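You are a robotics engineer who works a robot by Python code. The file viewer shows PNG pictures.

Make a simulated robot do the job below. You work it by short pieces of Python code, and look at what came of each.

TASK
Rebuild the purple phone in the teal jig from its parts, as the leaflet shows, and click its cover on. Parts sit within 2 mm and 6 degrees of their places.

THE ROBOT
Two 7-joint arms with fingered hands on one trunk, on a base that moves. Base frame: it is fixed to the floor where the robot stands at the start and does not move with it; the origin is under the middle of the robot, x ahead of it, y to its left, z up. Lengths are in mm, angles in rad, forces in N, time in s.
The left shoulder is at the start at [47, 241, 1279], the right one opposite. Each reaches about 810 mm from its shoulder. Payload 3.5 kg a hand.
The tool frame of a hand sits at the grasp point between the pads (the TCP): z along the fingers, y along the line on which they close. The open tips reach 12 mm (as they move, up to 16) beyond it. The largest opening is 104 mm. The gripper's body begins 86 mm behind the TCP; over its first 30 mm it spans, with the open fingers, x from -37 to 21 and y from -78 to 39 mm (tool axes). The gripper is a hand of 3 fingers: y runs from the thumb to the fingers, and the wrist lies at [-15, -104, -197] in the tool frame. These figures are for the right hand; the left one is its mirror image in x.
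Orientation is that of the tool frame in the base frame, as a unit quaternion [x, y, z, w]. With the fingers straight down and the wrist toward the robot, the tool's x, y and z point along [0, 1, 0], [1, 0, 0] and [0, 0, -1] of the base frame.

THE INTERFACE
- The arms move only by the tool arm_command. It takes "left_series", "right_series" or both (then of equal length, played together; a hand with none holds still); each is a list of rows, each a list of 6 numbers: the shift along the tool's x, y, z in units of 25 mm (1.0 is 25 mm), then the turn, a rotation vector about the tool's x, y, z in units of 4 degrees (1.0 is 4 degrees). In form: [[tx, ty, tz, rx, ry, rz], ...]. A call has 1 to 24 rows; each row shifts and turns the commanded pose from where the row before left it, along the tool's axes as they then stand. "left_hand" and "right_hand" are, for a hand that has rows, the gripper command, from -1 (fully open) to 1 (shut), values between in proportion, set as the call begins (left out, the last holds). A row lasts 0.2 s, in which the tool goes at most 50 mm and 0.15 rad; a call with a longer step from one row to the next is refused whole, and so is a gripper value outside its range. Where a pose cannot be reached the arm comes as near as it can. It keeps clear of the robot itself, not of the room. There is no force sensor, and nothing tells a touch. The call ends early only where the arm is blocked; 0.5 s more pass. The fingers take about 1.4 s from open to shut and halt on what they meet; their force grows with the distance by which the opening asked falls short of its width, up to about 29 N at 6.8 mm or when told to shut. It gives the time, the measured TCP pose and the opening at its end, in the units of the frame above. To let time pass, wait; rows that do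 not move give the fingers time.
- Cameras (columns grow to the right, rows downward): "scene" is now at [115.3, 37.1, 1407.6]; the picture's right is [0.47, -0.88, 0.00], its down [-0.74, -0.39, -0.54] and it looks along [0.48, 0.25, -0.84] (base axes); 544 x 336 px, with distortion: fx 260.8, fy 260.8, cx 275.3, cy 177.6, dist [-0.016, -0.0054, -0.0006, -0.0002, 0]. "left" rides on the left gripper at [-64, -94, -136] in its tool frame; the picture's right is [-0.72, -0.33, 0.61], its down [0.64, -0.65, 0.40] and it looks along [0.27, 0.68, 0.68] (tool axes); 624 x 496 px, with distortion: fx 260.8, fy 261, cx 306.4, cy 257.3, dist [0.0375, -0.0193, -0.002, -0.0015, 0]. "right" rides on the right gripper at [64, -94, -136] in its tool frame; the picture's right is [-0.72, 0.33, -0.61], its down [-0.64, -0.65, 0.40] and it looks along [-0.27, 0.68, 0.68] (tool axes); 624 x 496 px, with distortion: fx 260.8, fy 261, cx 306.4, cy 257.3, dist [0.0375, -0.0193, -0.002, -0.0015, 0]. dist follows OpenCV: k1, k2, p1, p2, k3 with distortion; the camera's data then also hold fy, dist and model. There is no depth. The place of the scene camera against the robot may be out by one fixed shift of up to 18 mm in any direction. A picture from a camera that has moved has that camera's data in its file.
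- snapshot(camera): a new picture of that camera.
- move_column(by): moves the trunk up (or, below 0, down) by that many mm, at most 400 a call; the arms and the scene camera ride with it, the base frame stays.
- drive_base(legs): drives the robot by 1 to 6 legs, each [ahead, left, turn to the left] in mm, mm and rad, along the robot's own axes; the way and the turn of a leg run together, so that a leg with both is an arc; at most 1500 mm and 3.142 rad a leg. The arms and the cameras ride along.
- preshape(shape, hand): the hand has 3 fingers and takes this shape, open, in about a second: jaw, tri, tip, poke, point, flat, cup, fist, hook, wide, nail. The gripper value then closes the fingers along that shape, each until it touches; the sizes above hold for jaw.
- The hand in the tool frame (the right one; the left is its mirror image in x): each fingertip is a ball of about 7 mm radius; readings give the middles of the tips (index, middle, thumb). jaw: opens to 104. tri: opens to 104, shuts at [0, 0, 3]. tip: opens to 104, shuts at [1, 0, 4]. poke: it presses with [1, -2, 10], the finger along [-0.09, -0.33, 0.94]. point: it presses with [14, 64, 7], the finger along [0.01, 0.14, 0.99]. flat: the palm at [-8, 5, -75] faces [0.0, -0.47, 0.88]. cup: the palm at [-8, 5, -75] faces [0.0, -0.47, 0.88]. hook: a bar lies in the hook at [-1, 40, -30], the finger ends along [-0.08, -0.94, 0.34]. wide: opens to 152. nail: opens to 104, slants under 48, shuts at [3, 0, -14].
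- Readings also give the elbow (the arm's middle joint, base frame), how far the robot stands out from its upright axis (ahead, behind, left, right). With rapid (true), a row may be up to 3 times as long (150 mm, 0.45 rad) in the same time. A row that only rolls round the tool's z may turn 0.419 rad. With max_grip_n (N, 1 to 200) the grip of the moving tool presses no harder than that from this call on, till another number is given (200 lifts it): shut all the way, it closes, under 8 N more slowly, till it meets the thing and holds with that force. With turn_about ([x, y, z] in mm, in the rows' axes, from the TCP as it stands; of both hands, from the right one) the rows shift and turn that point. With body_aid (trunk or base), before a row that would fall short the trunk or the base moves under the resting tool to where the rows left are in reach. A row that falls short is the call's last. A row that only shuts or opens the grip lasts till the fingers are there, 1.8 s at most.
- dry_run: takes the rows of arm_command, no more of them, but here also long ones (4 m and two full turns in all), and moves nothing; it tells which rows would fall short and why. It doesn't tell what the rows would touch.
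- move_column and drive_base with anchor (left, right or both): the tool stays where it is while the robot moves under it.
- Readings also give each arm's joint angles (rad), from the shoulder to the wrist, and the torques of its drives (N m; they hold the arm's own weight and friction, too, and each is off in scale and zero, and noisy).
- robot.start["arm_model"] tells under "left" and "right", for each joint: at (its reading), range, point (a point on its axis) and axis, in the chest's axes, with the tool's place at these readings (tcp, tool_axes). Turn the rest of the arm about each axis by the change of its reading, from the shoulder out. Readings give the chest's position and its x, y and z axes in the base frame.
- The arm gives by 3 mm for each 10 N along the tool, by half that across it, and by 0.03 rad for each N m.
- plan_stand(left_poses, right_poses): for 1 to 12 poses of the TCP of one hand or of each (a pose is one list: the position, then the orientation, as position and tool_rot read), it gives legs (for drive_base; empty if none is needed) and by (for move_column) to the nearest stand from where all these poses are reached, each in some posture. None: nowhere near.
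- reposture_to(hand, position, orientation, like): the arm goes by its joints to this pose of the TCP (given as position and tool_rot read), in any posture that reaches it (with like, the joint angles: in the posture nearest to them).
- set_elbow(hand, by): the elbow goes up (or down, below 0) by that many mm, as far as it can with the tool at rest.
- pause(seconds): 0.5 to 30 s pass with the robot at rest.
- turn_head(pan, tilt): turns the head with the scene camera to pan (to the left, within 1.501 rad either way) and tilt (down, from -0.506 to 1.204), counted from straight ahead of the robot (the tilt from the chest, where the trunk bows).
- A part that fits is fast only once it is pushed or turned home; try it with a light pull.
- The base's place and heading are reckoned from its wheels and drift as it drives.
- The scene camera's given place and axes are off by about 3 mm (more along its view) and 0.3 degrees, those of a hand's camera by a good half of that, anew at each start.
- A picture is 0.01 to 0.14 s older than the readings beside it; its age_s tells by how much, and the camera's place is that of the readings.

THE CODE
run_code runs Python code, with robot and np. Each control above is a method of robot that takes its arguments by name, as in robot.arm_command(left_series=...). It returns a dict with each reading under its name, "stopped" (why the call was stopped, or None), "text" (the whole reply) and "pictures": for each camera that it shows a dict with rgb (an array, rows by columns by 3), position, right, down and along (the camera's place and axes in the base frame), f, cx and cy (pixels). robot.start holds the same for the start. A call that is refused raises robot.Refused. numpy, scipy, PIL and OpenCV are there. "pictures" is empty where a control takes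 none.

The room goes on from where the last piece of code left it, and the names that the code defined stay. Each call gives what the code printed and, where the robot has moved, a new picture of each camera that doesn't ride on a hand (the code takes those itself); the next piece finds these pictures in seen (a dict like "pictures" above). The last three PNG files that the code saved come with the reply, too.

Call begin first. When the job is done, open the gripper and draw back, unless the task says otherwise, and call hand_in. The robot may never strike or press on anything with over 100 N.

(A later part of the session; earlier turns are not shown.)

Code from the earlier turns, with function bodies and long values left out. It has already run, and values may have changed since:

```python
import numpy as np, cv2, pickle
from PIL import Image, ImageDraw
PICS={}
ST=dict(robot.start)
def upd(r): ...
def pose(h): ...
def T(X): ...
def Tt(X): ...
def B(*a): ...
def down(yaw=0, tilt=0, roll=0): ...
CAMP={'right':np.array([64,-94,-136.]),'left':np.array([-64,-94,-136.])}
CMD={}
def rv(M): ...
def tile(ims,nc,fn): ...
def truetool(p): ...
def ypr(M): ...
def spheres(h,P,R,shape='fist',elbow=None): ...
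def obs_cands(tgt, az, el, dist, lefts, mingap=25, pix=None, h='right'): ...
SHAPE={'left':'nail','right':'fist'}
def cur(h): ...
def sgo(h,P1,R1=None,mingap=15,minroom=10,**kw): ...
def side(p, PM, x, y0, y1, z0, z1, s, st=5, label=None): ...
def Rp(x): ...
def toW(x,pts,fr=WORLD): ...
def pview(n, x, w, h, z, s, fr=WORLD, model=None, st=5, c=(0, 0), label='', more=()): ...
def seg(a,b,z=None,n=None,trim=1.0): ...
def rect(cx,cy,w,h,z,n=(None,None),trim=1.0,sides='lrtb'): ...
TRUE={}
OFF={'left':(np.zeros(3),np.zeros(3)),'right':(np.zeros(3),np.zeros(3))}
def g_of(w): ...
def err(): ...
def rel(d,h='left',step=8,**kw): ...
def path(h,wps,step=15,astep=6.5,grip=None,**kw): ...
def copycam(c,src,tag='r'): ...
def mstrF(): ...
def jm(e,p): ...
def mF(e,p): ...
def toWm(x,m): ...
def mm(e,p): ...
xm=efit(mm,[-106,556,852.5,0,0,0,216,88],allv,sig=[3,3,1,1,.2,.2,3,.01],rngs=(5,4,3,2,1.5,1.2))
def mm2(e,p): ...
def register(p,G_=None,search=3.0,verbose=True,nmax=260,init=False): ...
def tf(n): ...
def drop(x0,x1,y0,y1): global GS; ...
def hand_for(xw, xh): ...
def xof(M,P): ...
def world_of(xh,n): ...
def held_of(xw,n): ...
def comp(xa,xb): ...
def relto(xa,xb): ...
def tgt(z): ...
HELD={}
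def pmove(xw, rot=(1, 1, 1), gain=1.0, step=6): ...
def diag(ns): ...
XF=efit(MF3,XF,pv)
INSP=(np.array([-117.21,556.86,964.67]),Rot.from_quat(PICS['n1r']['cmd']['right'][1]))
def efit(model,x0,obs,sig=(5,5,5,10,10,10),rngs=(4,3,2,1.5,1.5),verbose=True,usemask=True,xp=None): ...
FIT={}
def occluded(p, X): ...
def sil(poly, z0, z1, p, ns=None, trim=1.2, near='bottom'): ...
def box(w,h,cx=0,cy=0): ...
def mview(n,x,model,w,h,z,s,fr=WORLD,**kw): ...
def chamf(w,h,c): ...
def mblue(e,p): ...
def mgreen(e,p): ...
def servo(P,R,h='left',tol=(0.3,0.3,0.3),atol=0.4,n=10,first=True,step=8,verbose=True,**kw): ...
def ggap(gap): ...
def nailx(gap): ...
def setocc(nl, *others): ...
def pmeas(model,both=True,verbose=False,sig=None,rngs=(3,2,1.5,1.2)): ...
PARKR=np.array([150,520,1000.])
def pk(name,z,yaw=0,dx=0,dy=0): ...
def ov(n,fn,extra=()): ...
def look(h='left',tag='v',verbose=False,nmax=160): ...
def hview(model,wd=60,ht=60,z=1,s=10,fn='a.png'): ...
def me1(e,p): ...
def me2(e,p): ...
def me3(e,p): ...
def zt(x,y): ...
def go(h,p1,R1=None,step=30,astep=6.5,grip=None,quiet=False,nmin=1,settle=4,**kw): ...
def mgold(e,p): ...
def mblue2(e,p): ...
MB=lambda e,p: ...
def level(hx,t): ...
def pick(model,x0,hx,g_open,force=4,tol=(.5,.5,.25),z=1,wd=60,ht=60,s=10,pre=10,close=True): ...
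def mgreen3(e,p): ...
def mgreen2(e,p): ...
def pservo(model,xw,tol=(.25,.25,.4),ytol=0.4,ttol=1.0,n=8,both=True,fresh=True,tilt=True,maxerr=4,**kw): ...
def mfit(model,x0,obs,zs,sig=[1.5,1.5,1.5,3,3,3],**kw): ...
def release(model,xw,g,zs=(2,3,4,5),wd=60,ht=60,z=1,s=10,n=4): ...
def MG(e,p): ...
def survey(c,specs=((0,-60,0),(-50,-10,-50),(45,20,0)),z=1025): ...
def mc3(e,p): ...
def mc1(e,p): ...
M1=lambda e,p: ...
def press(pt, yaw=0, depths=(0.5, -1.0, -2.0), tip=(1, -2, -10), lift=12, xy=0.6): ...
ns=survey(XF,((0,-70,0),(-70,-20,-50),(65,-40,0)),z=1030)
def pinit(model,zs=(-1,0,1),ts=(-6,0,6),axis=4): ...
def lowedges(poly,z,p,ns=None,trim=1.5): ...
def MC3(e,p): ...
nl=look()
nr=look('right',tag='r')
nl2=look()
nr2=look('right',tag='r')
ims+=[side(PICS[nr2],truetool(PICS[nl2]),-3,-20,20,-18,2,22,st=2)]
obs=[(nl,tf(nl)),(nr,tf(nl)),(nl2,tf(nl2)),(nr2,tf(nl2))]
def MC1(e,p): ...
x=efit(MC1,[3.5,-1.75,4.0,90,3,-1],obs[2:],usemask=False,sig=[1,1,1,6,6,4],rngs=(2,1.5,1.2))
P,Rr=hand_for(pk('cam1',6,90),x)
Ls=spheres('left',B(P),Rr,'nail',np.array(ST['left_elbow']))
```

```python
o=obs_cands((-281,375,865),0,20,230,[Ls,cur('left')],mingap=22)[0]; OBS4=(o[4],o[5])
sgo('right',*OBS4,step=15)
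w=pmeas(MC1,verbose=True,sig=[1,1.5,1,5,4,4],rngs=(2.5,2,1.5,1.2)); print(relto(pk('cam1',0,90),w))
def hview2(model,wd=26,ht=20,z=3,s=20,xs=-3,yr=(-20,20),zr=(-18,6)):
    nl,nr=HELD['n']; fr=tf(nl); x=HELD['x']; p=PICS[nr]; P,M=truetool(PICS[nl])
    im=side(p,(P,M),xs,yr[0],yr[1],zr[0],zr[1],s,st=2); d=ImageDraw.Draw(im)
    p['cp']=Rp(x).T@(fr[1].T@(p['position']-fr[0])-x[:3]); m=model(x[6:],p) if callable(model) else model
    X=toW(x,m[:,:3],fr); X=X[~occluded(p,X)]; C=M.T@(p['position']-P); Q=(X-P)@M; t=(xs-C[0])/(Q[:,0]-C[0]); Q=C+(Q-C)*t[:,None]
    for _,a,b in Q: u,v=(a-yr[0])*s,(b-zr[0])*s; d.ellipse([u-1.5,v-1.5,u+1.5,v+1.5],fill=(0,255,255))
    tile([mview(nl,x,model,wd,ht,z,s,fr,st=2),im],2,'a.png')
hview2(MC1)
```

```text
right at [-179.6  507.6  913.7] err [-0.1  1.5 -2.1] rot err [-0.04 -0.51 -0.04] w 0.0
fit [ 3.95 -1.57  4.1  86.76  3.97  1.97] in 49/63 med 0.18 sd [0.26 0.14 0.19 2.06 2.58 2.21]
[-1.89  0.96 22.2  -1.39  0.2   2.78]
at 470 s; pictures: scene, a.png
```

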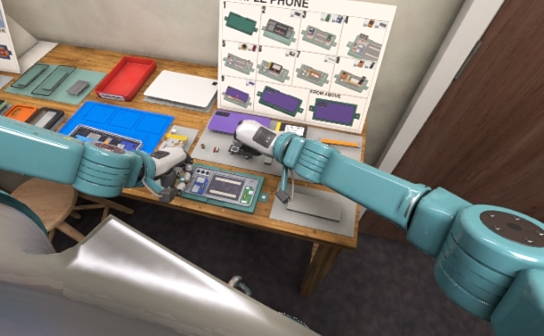

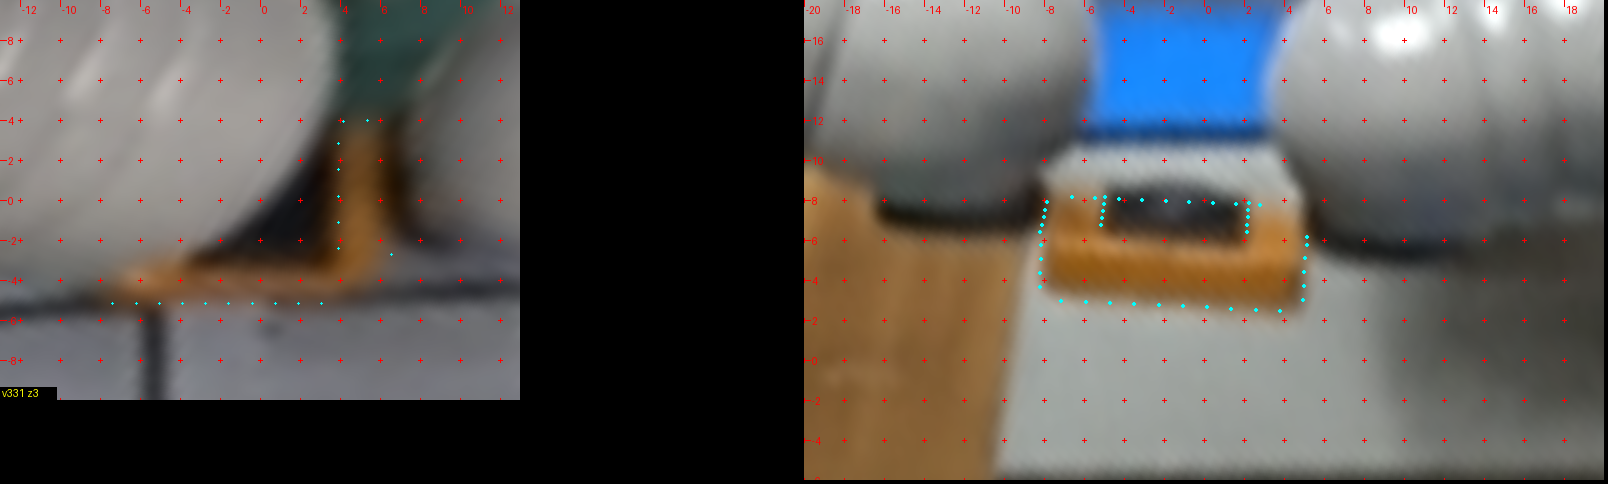

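```python
KW=dict(sig=[1,1.5,1,3,3,4],rngs=(2,1.5,1.2))
w=pservo(MC1,pk('cam1',10,90),tol=(.6,.6,.8),ytol=2,ttol=3,n=3,fresh=False,maxerr=6,**KW)
w=pservo(MC1,pk('cam1',6.5,90),tol=(.25,.25,.5),ytol=2,ttol=3,n=8,fresh=False,**KW)
hview2(MC1)
nl,nr=HELD['n']
def boxw(x,w,h,z): return toW(x,rect(0,0,w,h,z,trim=0.3)[:,:3])
tile([pview(nl,pk('cam1',0),30,30,4.7,20,st=2,more=[(boxw(pk('cam1',0),8.6,13.7,4.7),(255,255,0)),(boxw(HELD['w'],13.1,7.9,0),(0,255,255))])],1,'b.png')
```

```text
v331 err [-0.96 -1.89 12.2 ] rot [-2.78  0.22 -1.39] held [ 3.95 -1.57  4.1  86.76  3.97  1.97] q 49/63 offz 1.2
v333 err [ 0.88 -0.38  0.55] rot [-3.16  0.35 -0.06] held [ 4.09 -1.74  3.94 87.07  3.99  2.82] q 52/64 offz 0.7
v335 err [ 0.53 -0.18 -0.02] rot [-1.11 -0.64  0.08] held [ 4.12 -1.89  3.95 87.29  3.79  3.18] q 52/64 offz 0.4
v335 err [ 0.53 -0.18  3.48] rot [-1.11 -0.64  0.08] held [ 4.12 -1.89  3.95 87.29  3.79  3.18] q 52/64 offz 0.4
v337 err [-0.14  0.91  0.68] rot [-1.54 -0.28 -0.01] held [ 4.01 -1.9   3.69 87.22  4.11  3.63] q 57/63 offz 1.0
v339 err [-0.14  0.93  0.06] rot [-0.44 -0.25  1.38] held [ 3.85 -2.    3.82 88.55  4.21  2.46] q 59/69 offz 0.6
v341 err [ 0.37 -0.12  0.33] rot [-0.71  0.09  0.77] held [ 3.88 -1.86  3.81 88.98  4.57  2.66] q 61/69 offz 0.9
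v343 err [-0.2  -0.58  0.22] rot [1.13 0.9  0.12] held [ 3.47 -2.39  3.74 88.23  5.33  0.88] q 60/69 offz 1.1
v345 err [-0.37 -0.64  0.11] rot [ 2.94  1.75 -0.54] held [ 3.27 -2.48  3.65 87.47  6.17 -0.87] q 58/69 offz 1.3
v347 err [-0.32 -0.63  0.1 ] rot [ 4.35  1.86 -1.34] held [ 3.29 -2.48  3.66 86.62  6.29 -2.19] q 57/71 offz 1.3
v349 err [-0.59  0.78  0.19] rot [ 0.54  0.38 -1.55] held [ 3.12 -2.4   3.71 85.63  6.53 -1.74] q 63/71 offz 1.4
v351 err [-0.42  0.19 -1.05] rot [ 1.51  1.22 -0.83] held [ 3.07 -2.3   3.53 85.25  7.39 -2.64] q 55/71 offz 0.4
at 478 s; pictures: scene, a.png, b.png
```

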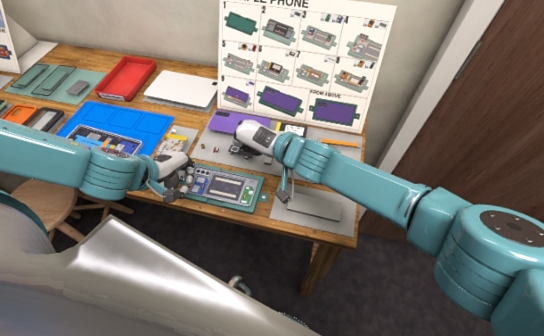

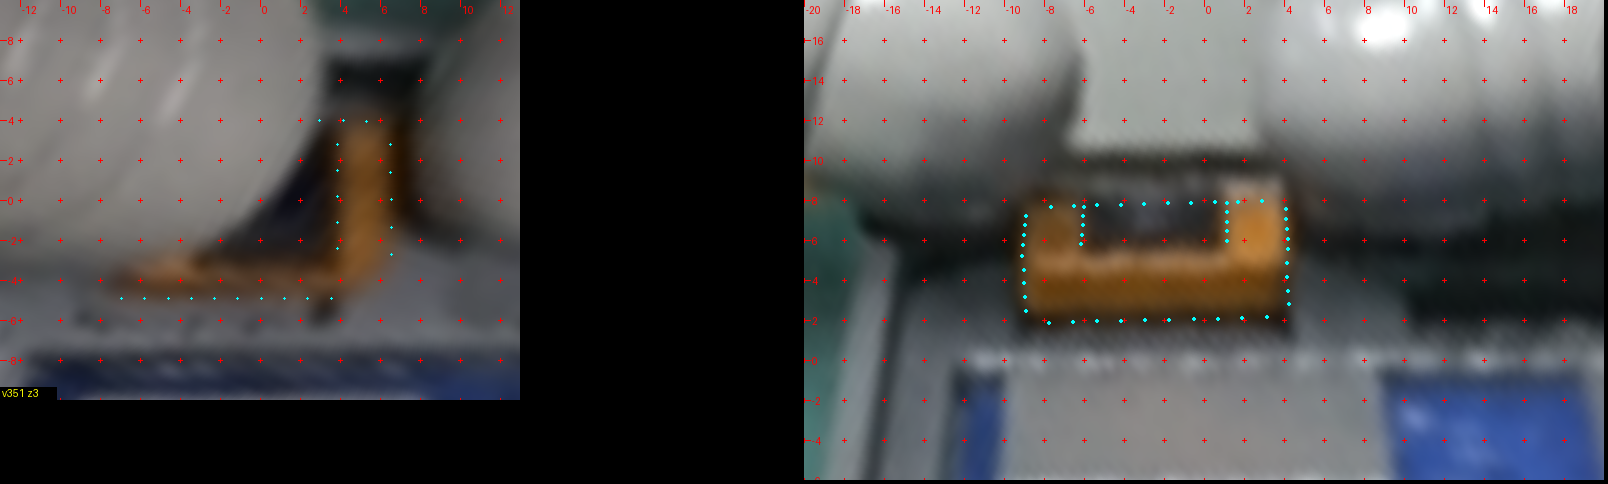

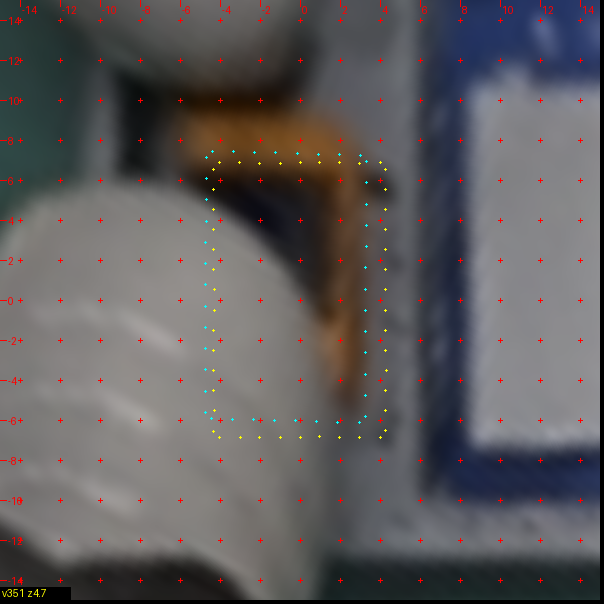

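```python
w=pservo(MC1,pk('cam1',5.7,90),tol=(.25,.25,.8),ytol=2,tilt=False,n=10,fresh=False,**KW)
hview2(MC1)
if HELD['ok']: x=release(MC1,pk('cam1',0,90),ggap(19),wd=26,ht=20,z=3,s=20)
```

```text
v351 err [-0.42  0.19 -0.25] rot [ 1.51  1.22 -0.83] held [ 3.07 -2.3   3.53 85.25  7.39 -2.64] q 55/71 offz 0.4
v353 err [-0.33  0.1   1.04] rot [ 1.01  1.15 -0.98] held [ 3.16 -2.37  3.81 85.16  7.31 -2.13] q 62/71 offz 1.3
v355 err [-0.39  0.2  -0.27] rot [ 2.05  2.6  -1.3 ] held [ 3.03 -2.29  3.48 84.8   8.77 -3.12] q 57/70 offz 0.9
v357 err [-0.2  -0.72 -0.33] rot [ 1.4   3.91 -0.54] held [ 2.95 -2.34  3.41 84.61 10.07 -2.48] q 60/71 offz 0.8
v359 err [ 0.9   0.75 -0.11] rot [ 0.99  4.14 -0.29] held [ 3.29 -2.19  3.53 84.87 10.28 -2.1 ] q 57/71 offz 0.7
v361 err [-0.42  0.43 -0.24] rot [0.6  4.51 0.04] held [ 3.02 -1.26  3.35 85.26 10.64 -1.75] q 53/66 offz 0.7
v363 err [-0.46  0.42 -0.29] rot [0.28 4.92 0.13] held [ 3.01 -1.28  3.35 85.36 11.07 -1.45] q 57/66 offz 0.5
v365 err [-0.32  0.45 -0.18] rot [-0.21  5.56  0.03] held [ 3.12 -1.27  3.39 85.29 11.7  -0.95] q 53/65 offz 0.4
v367 err [ 0.05 -0.51 -0.13] rot [-0.65  5.47  0.13] held [ 3.24 -1.23  3.48 85.4  11.6  -0.53] q 55/68 offz 0.3
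v369 err [-0.19 -0.25  1.05] rot [-0.46  4.84 -0.74] held [ 3.2  -1.91  3.56 84.52 11.   -0.6 ] q 46/59 offz 1.3
v371 err [ 1.09 -0.02  0.28] rot [ 0.61  5.84 -0.95] held [ 3.96 -2.01  3.26 84.24 11.98 -1.61] q 56/65 offz 1.3
at 485 s; pictures: scene, a.png
```

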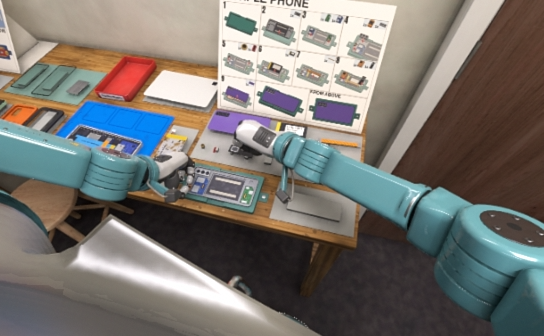

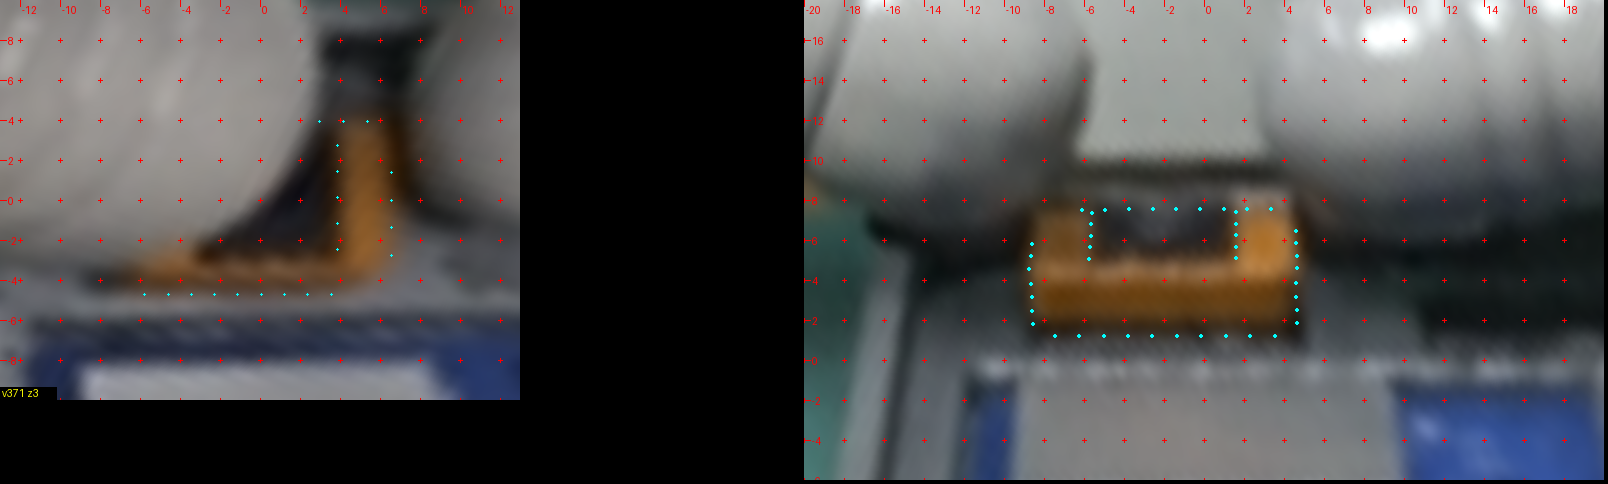

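```python
CH=[None]
def rgbf(p):
    if CH[0] is None:
        if '_f' not in p: p['_f']=p['rgb'].astype(np.float32)
        return p['_f']
    a=p['rgb'].astype(np.float32); c=CH[0](a); return np.dstack([c,c*0,c*0]).astype(np.float32)
orange=lambda a:np.clip((a[...,0]-a[...,2]),0,45)*1.5
XP=[None]
def pmeas(model,both=True,verbose=False,sig=None,rngs=(3,2,1.5,1.2),ch=None,xp=None):
    nl=look(nmax=100); obs=[(nl,tf(nl))]; nr=None
    if both: nr=look('right',tag='r',nmax=100); obs.append((nr,tf(nl)))
    setocc(nl,nr); CH[0]=ch
    try: HELD['x']=efit(model,HELD['x'],obs,usemask=False,rngs=rngs,verbose=verbose,sig=sig or ([2,2,2,5,5,5] if both else [2,2,.01,5,.01,.01]),xp=xp)
    finally: CH[0]=None
    HELD['n']=(nl,nr); HELD['w']=world_of(HELD['x'],nl)
    OFF['left']=(Tt(TRUE['left'][0]-CMD['left'][0]),rv(TRUE['left'][1]@CMD['left'][1].as_matrix().T))
    return HELD['w']
xp=[3.6,-1.9,3.9,88,4,0]
CH[0]=orange
for a,b in[('v329','r330'),('v331','r332'),('v335','r336'),('v341','r342'),('v351','r352'),('v361','r362'),('v367','r368'),('v371','r372')]:
    x=efit(MC1,xp,[(a,tf(a)),(b,tf(a))],usemask=False,sig=[1,1.5,1,3,3,4],rngs=(2,1.5,1.2)); print('    ',relto(pk('cam1',0),world_of(x,a)))
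CH[0]=None
HELD['x']=x; HELD['w']=world_of(x,'v371'); hview2(MC1)
```

```text
fit [ 4.19 -1.85  3.88 87.03  5.88 -0.46] in 39/59 med 0.19 sd [0.2  0.15 0.08 2.03 1.17 1.31]
     [156.49  72.02 138.73  87.08   6.06  -0.56]
fit [ 4.03 -1.95  3.78 88.22  4.03  1.4 ] in 34/54 med 0.26 sd [0.22 0.18 0.25 2.01 2.58 2.93]
     [-0.85 -2.27 21.89 90.08  0.28  2.31]
fit [ 4.03 -2.1   3.56 87.44  4.34  0.61] in 38/57 med 0.26 sd [0.23 0.17 0.26 1.89 2.67 2.83]
     [ 0.48 -0.39  9.58 90.34 -0.09 -1.45]
fit [ 3.66 -2.15  3.46 89.09  4.32  0.65] in 38/55 med 0.22 sd [0.23 0.17 0.25 1.94 2.75 2.53]
     [ 0.18 -0.41  6.46 90.95 -0.15 -1.29]
fit [ 3.09 -2.06  3.37 87.2   4.6  -1.05] in 38/57 med 0.32 sd [0.23 0.21 0.27 2.08 2.86 2.39]
     [-0.39  0.43  5.3  91.05 -1.51  0.3 ]
fit [ 3.35 -1.71  3.6  87.3   4.05  1.13] in 38/60 med 0.28 sd [0.22 0.17 0.24 1.92 2.71 2.35]
     [-0.08  0.02  5.75 91.99 -2.04  2.48]
fit [ 3.4  -1.75  3.7  86.94  4.21  1.14] in 37/58 med 0.26 sd [0.23 0.15 0.24 1.88 2.72 2.23]
     [ 0.22 -1.01  5.82 91.64 -1.89  2.47]
fit [ 4.13 -1.92  3.3  87.16  4.75  0.54] in 36/56 med 0.32 sd [0.24 0.22 0.33 2.1  2.73 2.78]
     [ 1.24  0.08  6.04 91.9  -1.32  1.89]
at 485 s; pictures: a.png
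```

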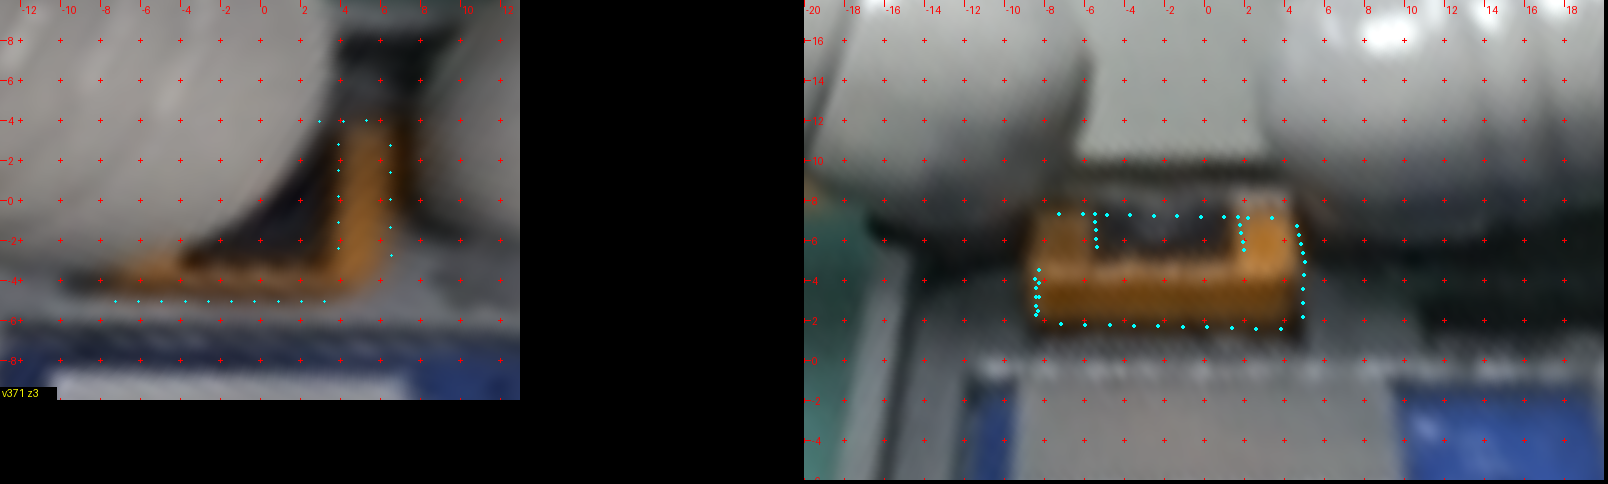

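```python
import inspect
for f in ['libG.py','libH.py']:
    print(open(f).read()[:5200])
KW=dict(xp=np.array([3.6,-1.9,3.9,88,4,0.]),sig=[1,1.5,1,3,3,4],rngs=(2,1.5,1.2))
w=pmeas(MC1,True,**KW); print(HELD['x'],relto(pk('cam1',0,90),w),FIT['q'],ST['left_grip_width'])
hview2(MC1)
```

```text
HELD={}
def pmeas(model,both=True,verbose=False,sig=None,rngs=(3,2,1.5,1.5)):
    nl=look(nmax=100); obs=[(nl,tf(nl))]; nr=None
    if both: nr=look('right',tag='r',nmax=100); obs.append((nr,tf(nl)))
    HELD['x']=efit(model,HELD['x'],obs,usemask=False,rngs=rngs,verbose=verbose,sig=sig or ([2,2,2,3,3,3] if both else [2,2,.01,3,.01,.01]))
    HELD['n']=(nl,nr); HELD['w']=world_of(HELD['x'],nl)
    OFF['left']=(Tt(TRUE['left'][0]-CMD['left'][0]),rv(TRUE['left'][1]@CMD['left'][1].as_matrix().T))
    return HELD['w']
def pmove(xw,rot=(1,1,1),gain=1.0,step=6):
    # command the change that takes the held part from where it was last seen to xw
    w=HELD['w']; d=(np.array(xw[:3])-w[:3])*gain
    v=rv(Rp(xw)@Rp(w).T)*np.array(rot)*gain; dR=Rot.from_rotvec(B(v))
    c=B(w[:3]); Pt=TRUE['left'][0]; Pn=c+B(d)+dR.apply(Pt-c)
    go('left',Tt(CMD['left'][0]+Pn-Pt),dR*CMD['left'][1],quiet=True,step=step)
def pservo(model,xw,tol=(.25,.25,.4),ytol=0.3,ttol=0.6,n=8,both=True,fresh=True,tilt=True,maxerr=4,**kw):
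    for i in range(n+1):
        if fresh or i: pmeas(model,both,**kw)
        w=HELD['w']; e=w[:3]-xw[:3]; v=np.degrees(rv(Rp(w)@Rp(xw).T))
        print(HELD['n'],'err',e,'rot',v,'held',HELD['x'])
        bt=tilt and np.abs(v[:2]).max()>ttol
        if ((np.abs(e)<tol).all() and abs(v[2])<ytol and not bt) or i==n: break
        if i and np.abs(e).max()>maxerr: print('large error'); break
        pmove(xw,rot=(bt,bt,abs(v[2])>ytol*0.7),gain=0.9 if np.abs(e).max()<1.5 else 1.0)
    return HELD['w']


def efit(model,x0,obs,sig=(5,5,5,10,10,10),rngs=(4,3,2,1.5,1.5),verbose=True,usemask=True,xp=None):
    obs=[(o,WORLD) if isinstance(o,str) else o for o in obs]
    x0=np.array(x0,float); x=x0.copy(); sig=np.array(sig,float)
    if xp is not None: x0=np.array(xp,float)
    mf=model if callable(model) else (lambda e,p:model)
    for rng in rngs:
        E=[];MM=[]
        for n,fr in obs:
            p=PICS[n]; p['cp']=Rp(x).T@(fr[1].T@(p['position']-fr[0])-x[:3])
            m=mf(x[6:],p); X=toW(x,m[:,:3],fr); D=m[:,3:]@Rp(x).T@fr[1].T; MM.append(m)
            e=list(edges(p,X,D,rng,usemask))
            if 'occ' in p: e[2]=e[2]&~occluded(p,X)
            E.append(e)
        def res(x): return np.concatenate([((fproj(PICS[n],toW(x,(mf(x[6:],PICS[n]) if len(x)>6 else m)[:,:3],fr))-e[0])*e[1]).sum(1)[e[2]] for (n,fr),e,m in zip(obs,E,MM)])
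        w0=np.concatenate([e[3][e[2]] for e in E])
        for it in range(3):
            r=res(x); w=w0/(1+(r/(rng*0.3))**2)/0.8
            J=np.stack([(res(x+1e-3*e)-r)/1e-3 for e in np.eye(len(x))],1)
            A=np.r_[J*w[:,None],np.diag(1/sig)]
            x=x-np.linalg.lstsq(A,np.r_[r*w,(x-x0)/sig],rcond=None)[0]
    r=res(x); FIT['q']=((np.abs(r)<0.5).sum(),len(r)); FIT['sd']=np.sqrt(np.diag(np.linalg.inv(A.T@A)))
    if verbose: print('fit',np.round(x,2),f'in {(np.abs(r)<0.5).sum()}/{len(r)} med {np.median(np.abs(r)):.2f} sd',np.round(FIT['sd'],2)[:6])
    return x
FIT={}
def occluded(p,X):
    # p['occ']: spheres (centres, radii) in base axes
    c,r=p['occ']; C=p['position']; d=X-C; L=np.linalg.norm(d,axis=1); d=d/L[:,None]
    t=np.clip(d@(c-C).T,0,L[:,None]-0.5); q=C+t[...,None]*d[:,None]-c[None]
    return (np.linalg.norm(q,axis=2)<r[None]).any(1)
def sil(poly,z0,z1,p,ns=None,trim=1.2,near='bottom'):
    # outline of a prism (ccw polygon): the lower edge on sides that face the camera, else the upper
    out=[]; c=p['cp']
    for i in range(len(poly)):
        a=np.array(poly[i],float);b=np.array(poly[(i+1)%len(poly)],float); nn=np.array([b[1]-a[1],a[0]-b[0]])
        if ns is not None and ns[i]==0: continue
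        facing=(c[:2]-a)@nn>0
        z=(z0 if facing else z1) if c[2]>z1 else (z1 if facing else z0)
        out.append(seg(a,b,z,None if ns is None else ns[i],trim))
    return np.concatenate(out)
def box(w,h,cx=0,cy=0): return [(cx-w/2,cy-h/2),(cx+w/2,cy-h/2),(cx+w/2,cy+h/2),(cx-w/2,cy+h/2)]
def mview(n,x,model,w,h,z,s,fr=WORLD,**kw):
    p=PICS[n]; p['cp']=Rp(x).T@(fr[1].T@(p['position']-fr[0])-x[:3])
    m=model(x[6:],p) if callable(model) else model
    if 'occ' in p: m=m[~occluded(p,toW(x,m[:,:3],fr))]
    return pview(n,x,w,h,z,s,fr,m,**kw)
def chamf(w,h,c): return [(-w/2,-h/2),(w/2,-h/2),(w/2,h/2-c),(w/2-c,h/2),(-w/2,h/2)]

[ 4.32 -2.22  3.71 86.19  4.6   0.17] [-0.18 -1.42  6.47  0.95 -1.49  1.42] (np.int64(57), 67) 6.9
at 485 s; pictures: a.png
```

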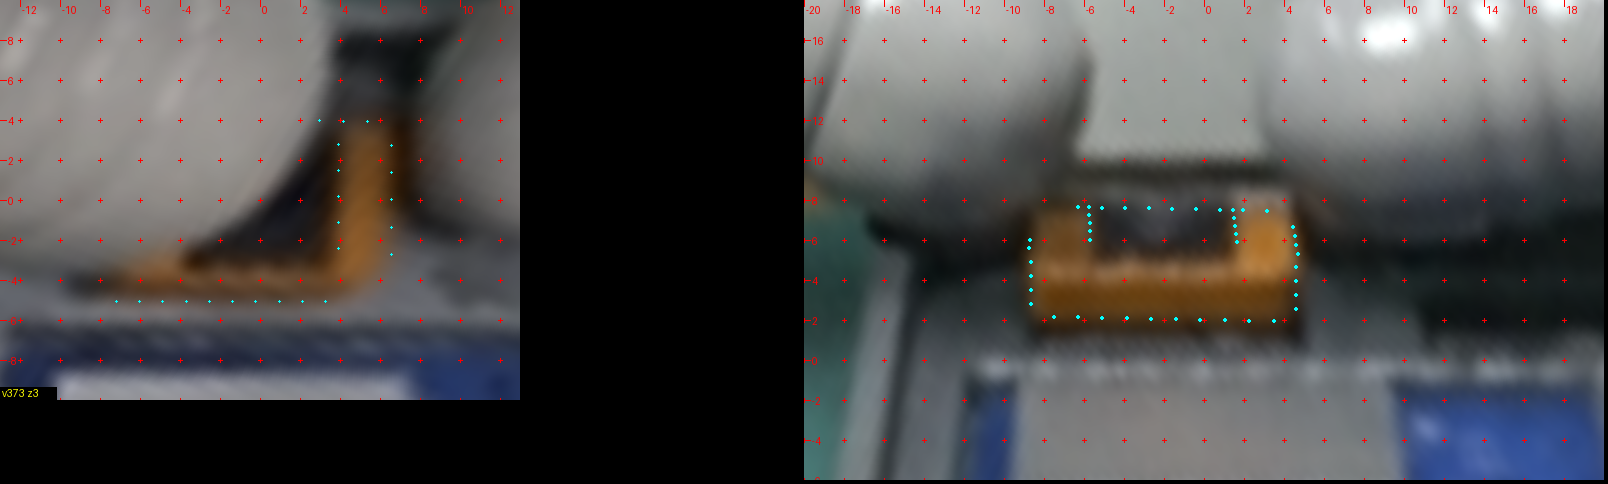

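```python
w=pservo(MC1,pk('cam1',5.9,90),tol=(.3,.3,.8),ytol=2.5,tilt=False,fresh=False,**KW); print(HELD['ok'])
hview2(MC1)
```

```text
v373 err [ 1.42 -0.18  0.57] rot [-1.4  -1.5   0.95] held [ 4.32 -2.22  3.71 86.19  4.6   0.17] q 57/67 offz 1.3
v375 err [ 0.62 -0.52  0.44] rot [-1.31 -2.04  1.77] held [ 4.37 -2.11  3.5  87.02  4.07 -0.01] q 49/67 offz 1.7
v377 err [ 0.88 -0.77 -0.44] rot [-2.14 -1.64  0.59] held [ 4.69 -2.3   3.81 86.88  4.5   0.83] q 48/65 offz 0.7
v379 err [ 0.04  0.45 -0.69] rot [-1.04 -1.24  0.21] held [ 4.17 -2.16  3.5  86.48  4.75  0.25] q 48/66 offz 0.6
v381 err [-0.98  0.12  0.26] rot [-1.04 -1.65  0.19] held [ 4.09 -2.08  3.39 86.42  4.46 -0.22] q 60/68 offz 1.3
v383 err [1.   0.48 0.48] rot [-1.11 -2.05  0.94] held [ 4.57 -2.23  3.72 87.21  3.99  0.25] q 57/67 offz 1.3
v385 err [-0.51  0.15  0.17] rot [-0.69 -1.96  0.44] held [ 4.07 -2.1   3.47 86.67  4.39 -0.35] q 58/67 offz 1.5
v387 err [-0.16 -0.36 -0.68] rot [-2.48 -1.16 -0.24] held [ 4.22 -2.25  3.5  86.08  4.73  1.38] q 48/66 offz 0.7
v389 err [-0.27  0.12 -0.5 ] rot [-2.26 -1.36  1.18] held [ 4.32 -1.71  3.65 87.48  4.52  1.02] q 50/68 offz 0.4
True
at 491 s; pictures: scene, a.png
```

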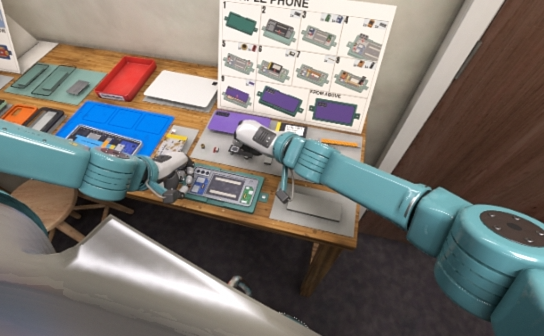

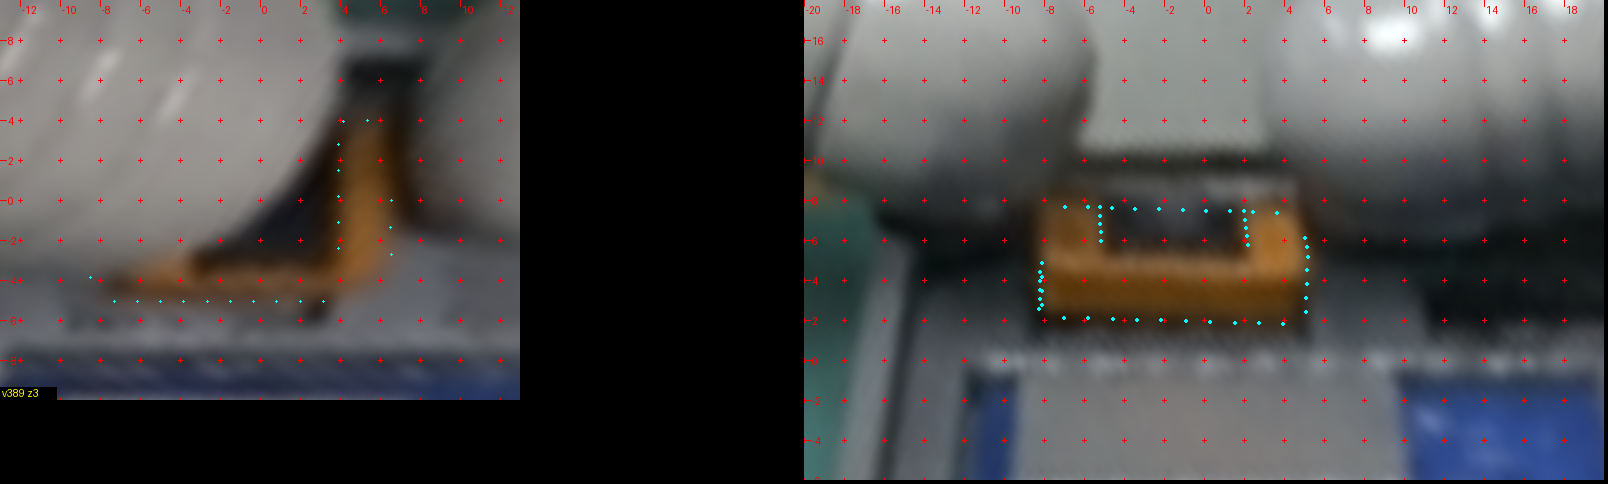

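```python
XC1=release(MC1,pk('cam1',0,90),ggap(19),wd=26,ht=20,z=3,s=20)
```

```text
w 14.0
in 48/67
rel [-0.17  0.14  1.8  -0.23  0.38  0.22]
at 493 s; pictures: scene, a.png
```

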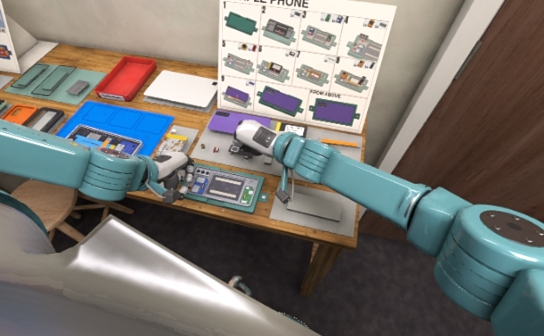

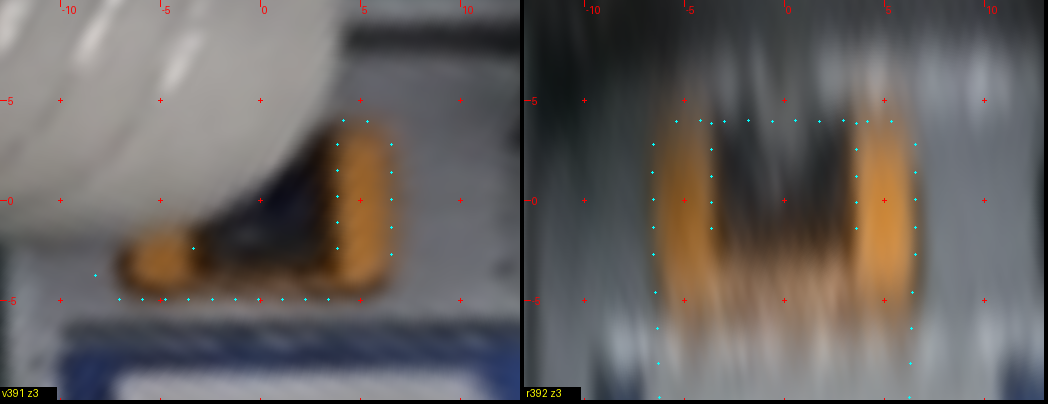

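```python
rel((0,0,15),step=4); rel((0,0,60),step=15)
n=look(); nr=look('right',tag='r')
tile([pview(n,XF,180,90,4,6),pview(nr,pk('cam1',0),60,60,5,9)],2,'a.png')
sgo('right',(0,500,990),OBS4[1]); sgo('right',PARKR+[50,0,0],INSP[1])
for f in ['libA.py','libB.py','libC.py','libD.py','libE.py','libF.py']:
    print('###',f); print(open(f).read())
```

```text
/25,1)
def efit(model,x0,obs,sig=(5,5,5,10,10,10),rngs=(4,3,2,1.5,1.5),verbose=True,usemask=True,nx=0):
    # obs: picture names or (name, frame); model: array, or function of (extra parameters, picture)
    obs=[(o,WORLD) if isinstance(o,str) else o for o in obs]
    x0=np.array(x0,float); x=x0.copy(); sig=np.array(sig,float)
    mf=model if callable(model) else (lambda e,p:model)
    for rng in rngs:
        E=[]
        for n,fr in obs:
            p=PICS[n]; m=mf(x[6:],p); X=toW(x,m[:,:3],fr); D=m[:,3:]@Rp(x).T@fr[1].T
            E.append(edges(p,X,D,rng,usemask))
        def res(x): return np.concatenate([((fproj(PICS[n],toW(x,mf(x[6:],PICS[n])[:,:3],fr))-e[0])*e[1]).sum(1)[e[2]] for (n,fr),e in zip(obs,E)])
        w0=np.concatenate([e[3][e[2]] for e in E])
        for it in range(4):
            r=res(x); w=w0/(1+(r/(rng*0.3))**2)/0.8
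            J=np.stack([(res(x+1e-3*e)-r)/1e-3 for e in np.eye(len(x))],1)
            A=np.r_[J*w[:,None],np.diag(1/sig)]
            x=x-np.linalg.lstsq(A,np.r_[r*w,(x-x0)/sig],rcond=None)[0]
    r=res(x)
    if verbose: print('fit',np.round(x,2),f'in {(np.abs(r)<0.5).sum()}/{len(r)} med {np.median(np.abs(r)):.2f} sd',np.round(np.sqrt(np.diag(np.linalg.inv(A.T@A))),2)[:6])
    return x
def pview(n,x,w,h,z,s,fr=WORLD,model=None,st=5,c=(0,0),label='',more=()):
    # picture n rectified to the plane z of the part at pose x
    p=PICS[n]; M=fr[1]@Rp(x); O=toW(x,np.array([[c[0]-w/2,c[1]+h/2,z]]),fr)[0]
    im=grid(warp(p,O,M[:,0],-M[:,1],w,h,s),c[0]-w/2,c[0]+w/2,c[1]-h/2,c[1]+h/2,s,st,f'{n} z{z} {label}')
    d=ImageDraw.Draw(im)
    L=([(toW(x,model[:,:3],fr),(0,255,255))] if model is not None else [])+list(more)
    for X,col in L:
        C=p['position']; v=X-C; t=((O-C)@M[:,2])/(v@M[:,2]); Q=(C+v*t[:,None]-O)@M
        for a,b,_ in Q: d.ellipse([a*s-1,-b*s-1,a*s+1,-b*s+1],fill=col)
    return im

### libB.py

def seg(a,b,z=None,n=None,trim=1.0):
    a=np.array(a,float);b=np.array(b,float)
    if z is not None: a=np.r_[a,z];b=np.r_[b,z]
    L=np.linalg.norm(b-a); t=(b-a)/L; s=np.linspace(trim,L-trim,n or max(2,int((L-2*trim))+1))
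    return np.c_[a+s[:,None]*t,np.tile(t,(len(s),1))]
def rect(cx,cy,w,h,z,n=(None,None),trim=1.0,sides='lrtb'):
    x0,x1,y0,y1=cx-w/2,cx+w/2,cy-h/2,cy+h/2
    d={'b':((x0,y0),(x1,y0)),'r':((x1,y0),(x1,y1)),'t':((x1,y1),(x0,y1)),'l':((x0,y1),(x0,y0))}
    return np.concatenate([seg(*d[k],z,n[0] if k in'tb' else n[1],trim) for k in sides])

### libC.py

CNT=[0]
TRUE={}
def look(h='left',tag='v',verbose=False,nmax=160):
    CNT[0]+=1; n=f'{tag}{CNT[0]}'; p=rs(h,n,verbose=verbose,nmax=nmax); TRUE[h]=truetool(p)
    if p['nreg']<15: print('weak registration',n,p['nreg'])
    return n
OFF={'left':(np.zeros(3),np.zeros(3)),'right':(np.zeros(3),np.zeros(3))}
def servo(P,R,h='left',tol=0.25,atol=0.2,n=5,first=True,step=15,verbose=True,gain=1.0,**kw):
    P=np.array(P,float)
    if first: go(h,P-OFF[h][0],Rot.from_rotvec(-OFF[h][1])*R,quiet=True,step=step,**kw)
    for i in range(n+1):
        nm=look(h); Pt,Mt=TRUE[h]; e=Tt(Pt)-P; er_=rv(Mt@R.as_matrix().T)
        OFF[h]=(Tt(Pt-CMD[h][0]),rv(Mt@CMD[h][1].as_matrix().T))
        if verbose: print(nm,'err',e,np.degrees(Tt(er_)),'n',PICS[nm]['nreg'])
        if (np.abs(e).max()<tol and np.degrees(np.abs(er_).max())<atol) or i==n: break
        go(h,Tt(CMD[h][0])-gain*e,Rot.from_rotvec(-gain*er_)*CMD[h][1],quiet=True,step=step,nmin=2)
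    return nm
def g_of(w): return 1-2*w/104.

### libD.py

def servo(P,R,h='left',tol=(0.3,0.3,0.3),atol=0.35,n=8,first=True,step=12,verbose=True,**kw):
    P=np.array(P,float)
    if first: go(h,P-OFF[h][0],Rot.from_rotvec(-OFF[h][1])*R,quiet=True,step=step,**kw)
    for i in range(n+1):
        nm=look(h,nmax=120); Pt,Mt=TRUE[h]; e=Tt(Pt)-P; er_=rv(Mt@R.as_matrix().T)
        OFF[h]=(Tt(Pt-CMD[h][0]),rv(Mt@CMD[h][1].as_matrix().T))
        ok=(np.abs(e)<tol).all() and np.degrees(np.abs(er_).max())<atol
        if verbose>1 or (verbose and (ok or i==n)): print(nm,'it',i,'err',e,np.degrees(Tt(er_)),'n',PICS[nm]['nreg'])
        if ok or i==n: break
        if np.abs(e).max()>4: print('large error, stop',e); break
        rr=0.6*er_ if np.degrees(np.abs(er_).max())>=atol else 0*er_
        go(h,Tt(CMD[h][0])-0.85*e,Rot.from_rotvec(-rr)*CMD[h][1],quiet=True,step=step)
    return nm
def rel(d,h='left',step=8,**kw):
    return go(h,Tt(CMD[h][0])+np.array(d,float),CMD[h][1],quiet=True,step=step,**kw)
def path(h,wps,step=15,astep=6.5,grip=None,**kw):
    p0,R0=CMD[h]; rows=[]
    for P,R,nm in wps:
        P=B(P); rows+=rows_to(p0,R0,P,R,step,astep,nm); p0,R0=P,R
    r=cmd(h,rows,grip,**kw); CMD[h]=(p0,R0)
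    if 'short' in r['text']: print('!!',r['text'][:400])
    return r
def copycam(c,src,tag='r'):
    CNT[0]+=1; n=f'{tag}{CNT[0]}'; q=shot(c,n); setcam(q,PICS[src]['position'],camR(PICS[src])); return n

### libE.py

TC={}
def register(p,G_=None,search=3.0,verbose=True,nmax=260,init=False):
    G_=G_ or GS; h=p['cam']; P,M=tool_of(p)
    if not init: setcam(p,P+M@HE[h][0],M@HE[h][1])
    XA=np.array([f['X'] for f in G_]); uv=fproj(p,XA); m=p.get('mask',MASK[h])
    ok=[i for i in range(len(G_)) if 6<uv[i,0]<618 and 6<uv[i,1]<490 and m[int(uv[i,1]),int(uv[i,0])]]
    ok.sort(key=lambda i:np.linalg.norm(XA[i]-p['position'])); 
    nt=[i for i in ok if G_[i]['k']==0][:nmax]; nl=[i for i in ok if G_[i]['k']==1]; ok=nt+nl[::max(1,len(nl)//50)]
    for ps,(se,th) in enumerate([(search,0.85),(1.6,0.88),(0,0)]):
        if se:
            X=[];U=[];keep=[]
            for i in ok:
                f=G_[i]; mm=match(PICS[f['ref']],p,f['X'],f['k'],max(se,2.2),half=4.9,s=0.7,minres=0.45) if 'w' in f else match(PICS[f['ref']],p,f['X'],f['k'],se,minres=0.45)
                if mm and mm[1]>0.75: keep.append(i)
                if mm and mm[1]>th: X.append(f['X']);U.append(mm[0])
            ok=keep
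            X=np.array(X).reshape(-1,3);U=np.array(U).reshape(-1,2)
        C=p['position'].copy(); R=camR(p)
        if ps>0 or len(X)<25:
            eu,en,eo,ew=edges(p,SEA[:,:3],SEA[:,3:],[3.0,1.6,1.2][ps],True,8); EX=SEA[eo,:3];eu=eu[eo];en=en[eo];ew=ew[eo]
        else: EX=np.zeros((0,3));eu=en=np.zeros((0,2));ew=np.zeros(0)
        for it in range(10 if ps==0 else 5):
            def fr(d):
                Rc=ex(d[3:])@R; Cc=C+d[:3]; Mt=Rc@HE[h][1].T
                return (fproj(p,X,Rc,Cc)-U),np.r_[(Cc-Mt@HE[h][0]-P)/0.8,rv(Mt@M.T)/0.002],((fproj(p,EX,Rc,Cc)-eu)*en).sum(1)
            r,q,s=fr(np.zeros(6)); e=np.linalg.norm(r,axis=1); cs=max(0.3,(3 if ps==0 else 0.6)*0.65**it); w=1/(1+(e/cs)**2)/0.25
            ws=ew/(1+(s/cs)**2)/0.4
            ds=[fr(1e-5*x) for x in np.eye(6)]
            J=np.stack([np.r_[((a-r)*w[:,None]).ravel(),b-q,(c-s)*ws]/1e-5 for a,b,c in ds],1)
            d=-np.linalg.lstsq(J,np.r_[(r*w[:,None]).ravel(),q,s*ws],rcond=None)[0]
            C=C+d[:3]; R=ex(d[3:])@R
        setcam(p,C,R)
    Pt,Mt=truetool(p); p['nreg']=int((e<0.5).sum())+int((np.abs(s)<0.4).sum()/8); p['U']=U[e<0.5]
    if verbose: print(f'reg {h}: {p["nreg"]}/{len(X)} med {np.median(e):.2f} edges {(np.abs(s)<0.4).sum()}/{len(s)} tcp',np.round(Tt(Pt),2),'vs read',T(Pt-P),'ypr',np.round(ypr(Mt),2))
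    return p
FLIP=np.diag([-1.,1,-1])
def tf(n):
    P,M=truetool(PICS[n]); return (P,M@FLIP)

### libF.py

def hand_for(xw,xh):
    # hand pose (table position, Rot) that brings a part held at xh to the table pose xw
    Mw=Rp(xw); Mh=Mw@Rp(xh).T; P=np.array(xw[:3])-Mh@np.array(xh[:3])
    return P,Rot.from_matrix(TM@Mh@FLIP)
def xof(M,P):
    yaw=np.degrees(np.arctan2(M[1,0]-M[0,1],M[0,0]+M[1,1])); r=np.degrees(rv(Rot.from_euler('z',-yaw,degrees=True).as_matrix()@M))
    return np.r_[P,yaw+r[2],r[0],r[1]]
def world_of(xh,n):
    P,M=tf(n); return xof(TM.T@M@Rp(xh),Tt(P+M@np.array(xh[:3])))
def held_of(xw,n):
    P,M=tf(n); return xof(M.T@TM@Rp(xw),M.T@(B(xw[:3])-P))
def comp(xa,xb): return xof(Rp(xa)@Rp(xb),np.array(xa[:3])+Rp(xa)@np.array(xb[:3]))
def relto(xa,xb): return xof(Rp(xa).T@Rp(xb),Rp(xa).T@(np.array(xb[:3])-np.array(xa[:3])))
at 501 s; pictures: scene
```

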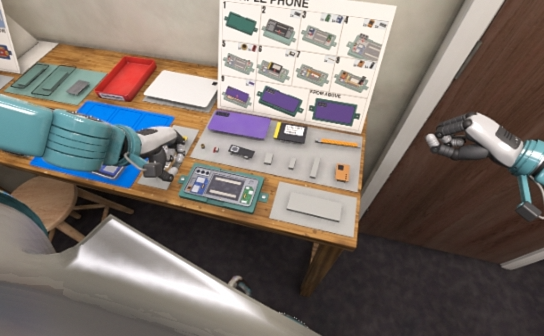

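```python
upd(robot.preshape(shape='fist',hand='left')); SHAPE['left']='fist'
print(CAMP, T(pose('left')[0]))
ns=survey((-280,470),specs=((0,-50,0),(-50,20,-60),(35,30,20)),z=1005)
print(ns,[PICS[n]['nreg'] for n in ns])
xm=np.array([-285,501,862,0,0,0.])
tile([pview(n,xm,70,36,2,11) for n in ns]+[pview(ns[0],pk('red',0,dx=15),70,36*2,4.5,8)],2,'a.png')
```

```text
{'right': array([  64.,  -94., -136.]), 'left': array([ -64.,  -94., -136.])} [-285.5  377.5  935.3]
Traceback (most recent call last):
  File "code105", line 3, in <module>
    ns=survey((-280,470),specs=((0,-50,0),(-50,20,-60),(35,30,20)),z=1005)
  File "code80", line 9, in survey
    sgo('left',P,Rr,quiet=True,settle=0); n=look(); ns.append(n)
    ~~~^^^^^^^^^^^^^^^^^^^^^^^^^^^^^^^^^
RuntimeError: path too close (429, 6)
at 502 s; pictures: scene
```

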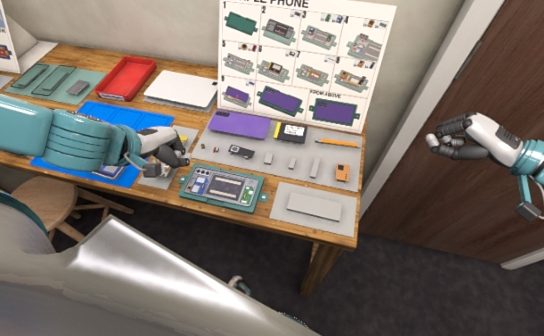

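```python
ns=survey((-280,470),specs=((0,-50,0),(-50,20,-60),(35,30,20)),z=1018)
print(ns,[PICS[n]['nreg'] for n in ns])
xm=np.array([-285,501,862,0,0,0.])
tile([pview(n,xm,70,36,2,11) for n in ns]+[pview(ns[0],pk('red',0,dx=15),70,36*2,4.5,8)],2,'a.png')
```

```text
['v395', 'v396', 'v397'] [87, 102, 53]
at 509 s; pictures: scene, a.png
```

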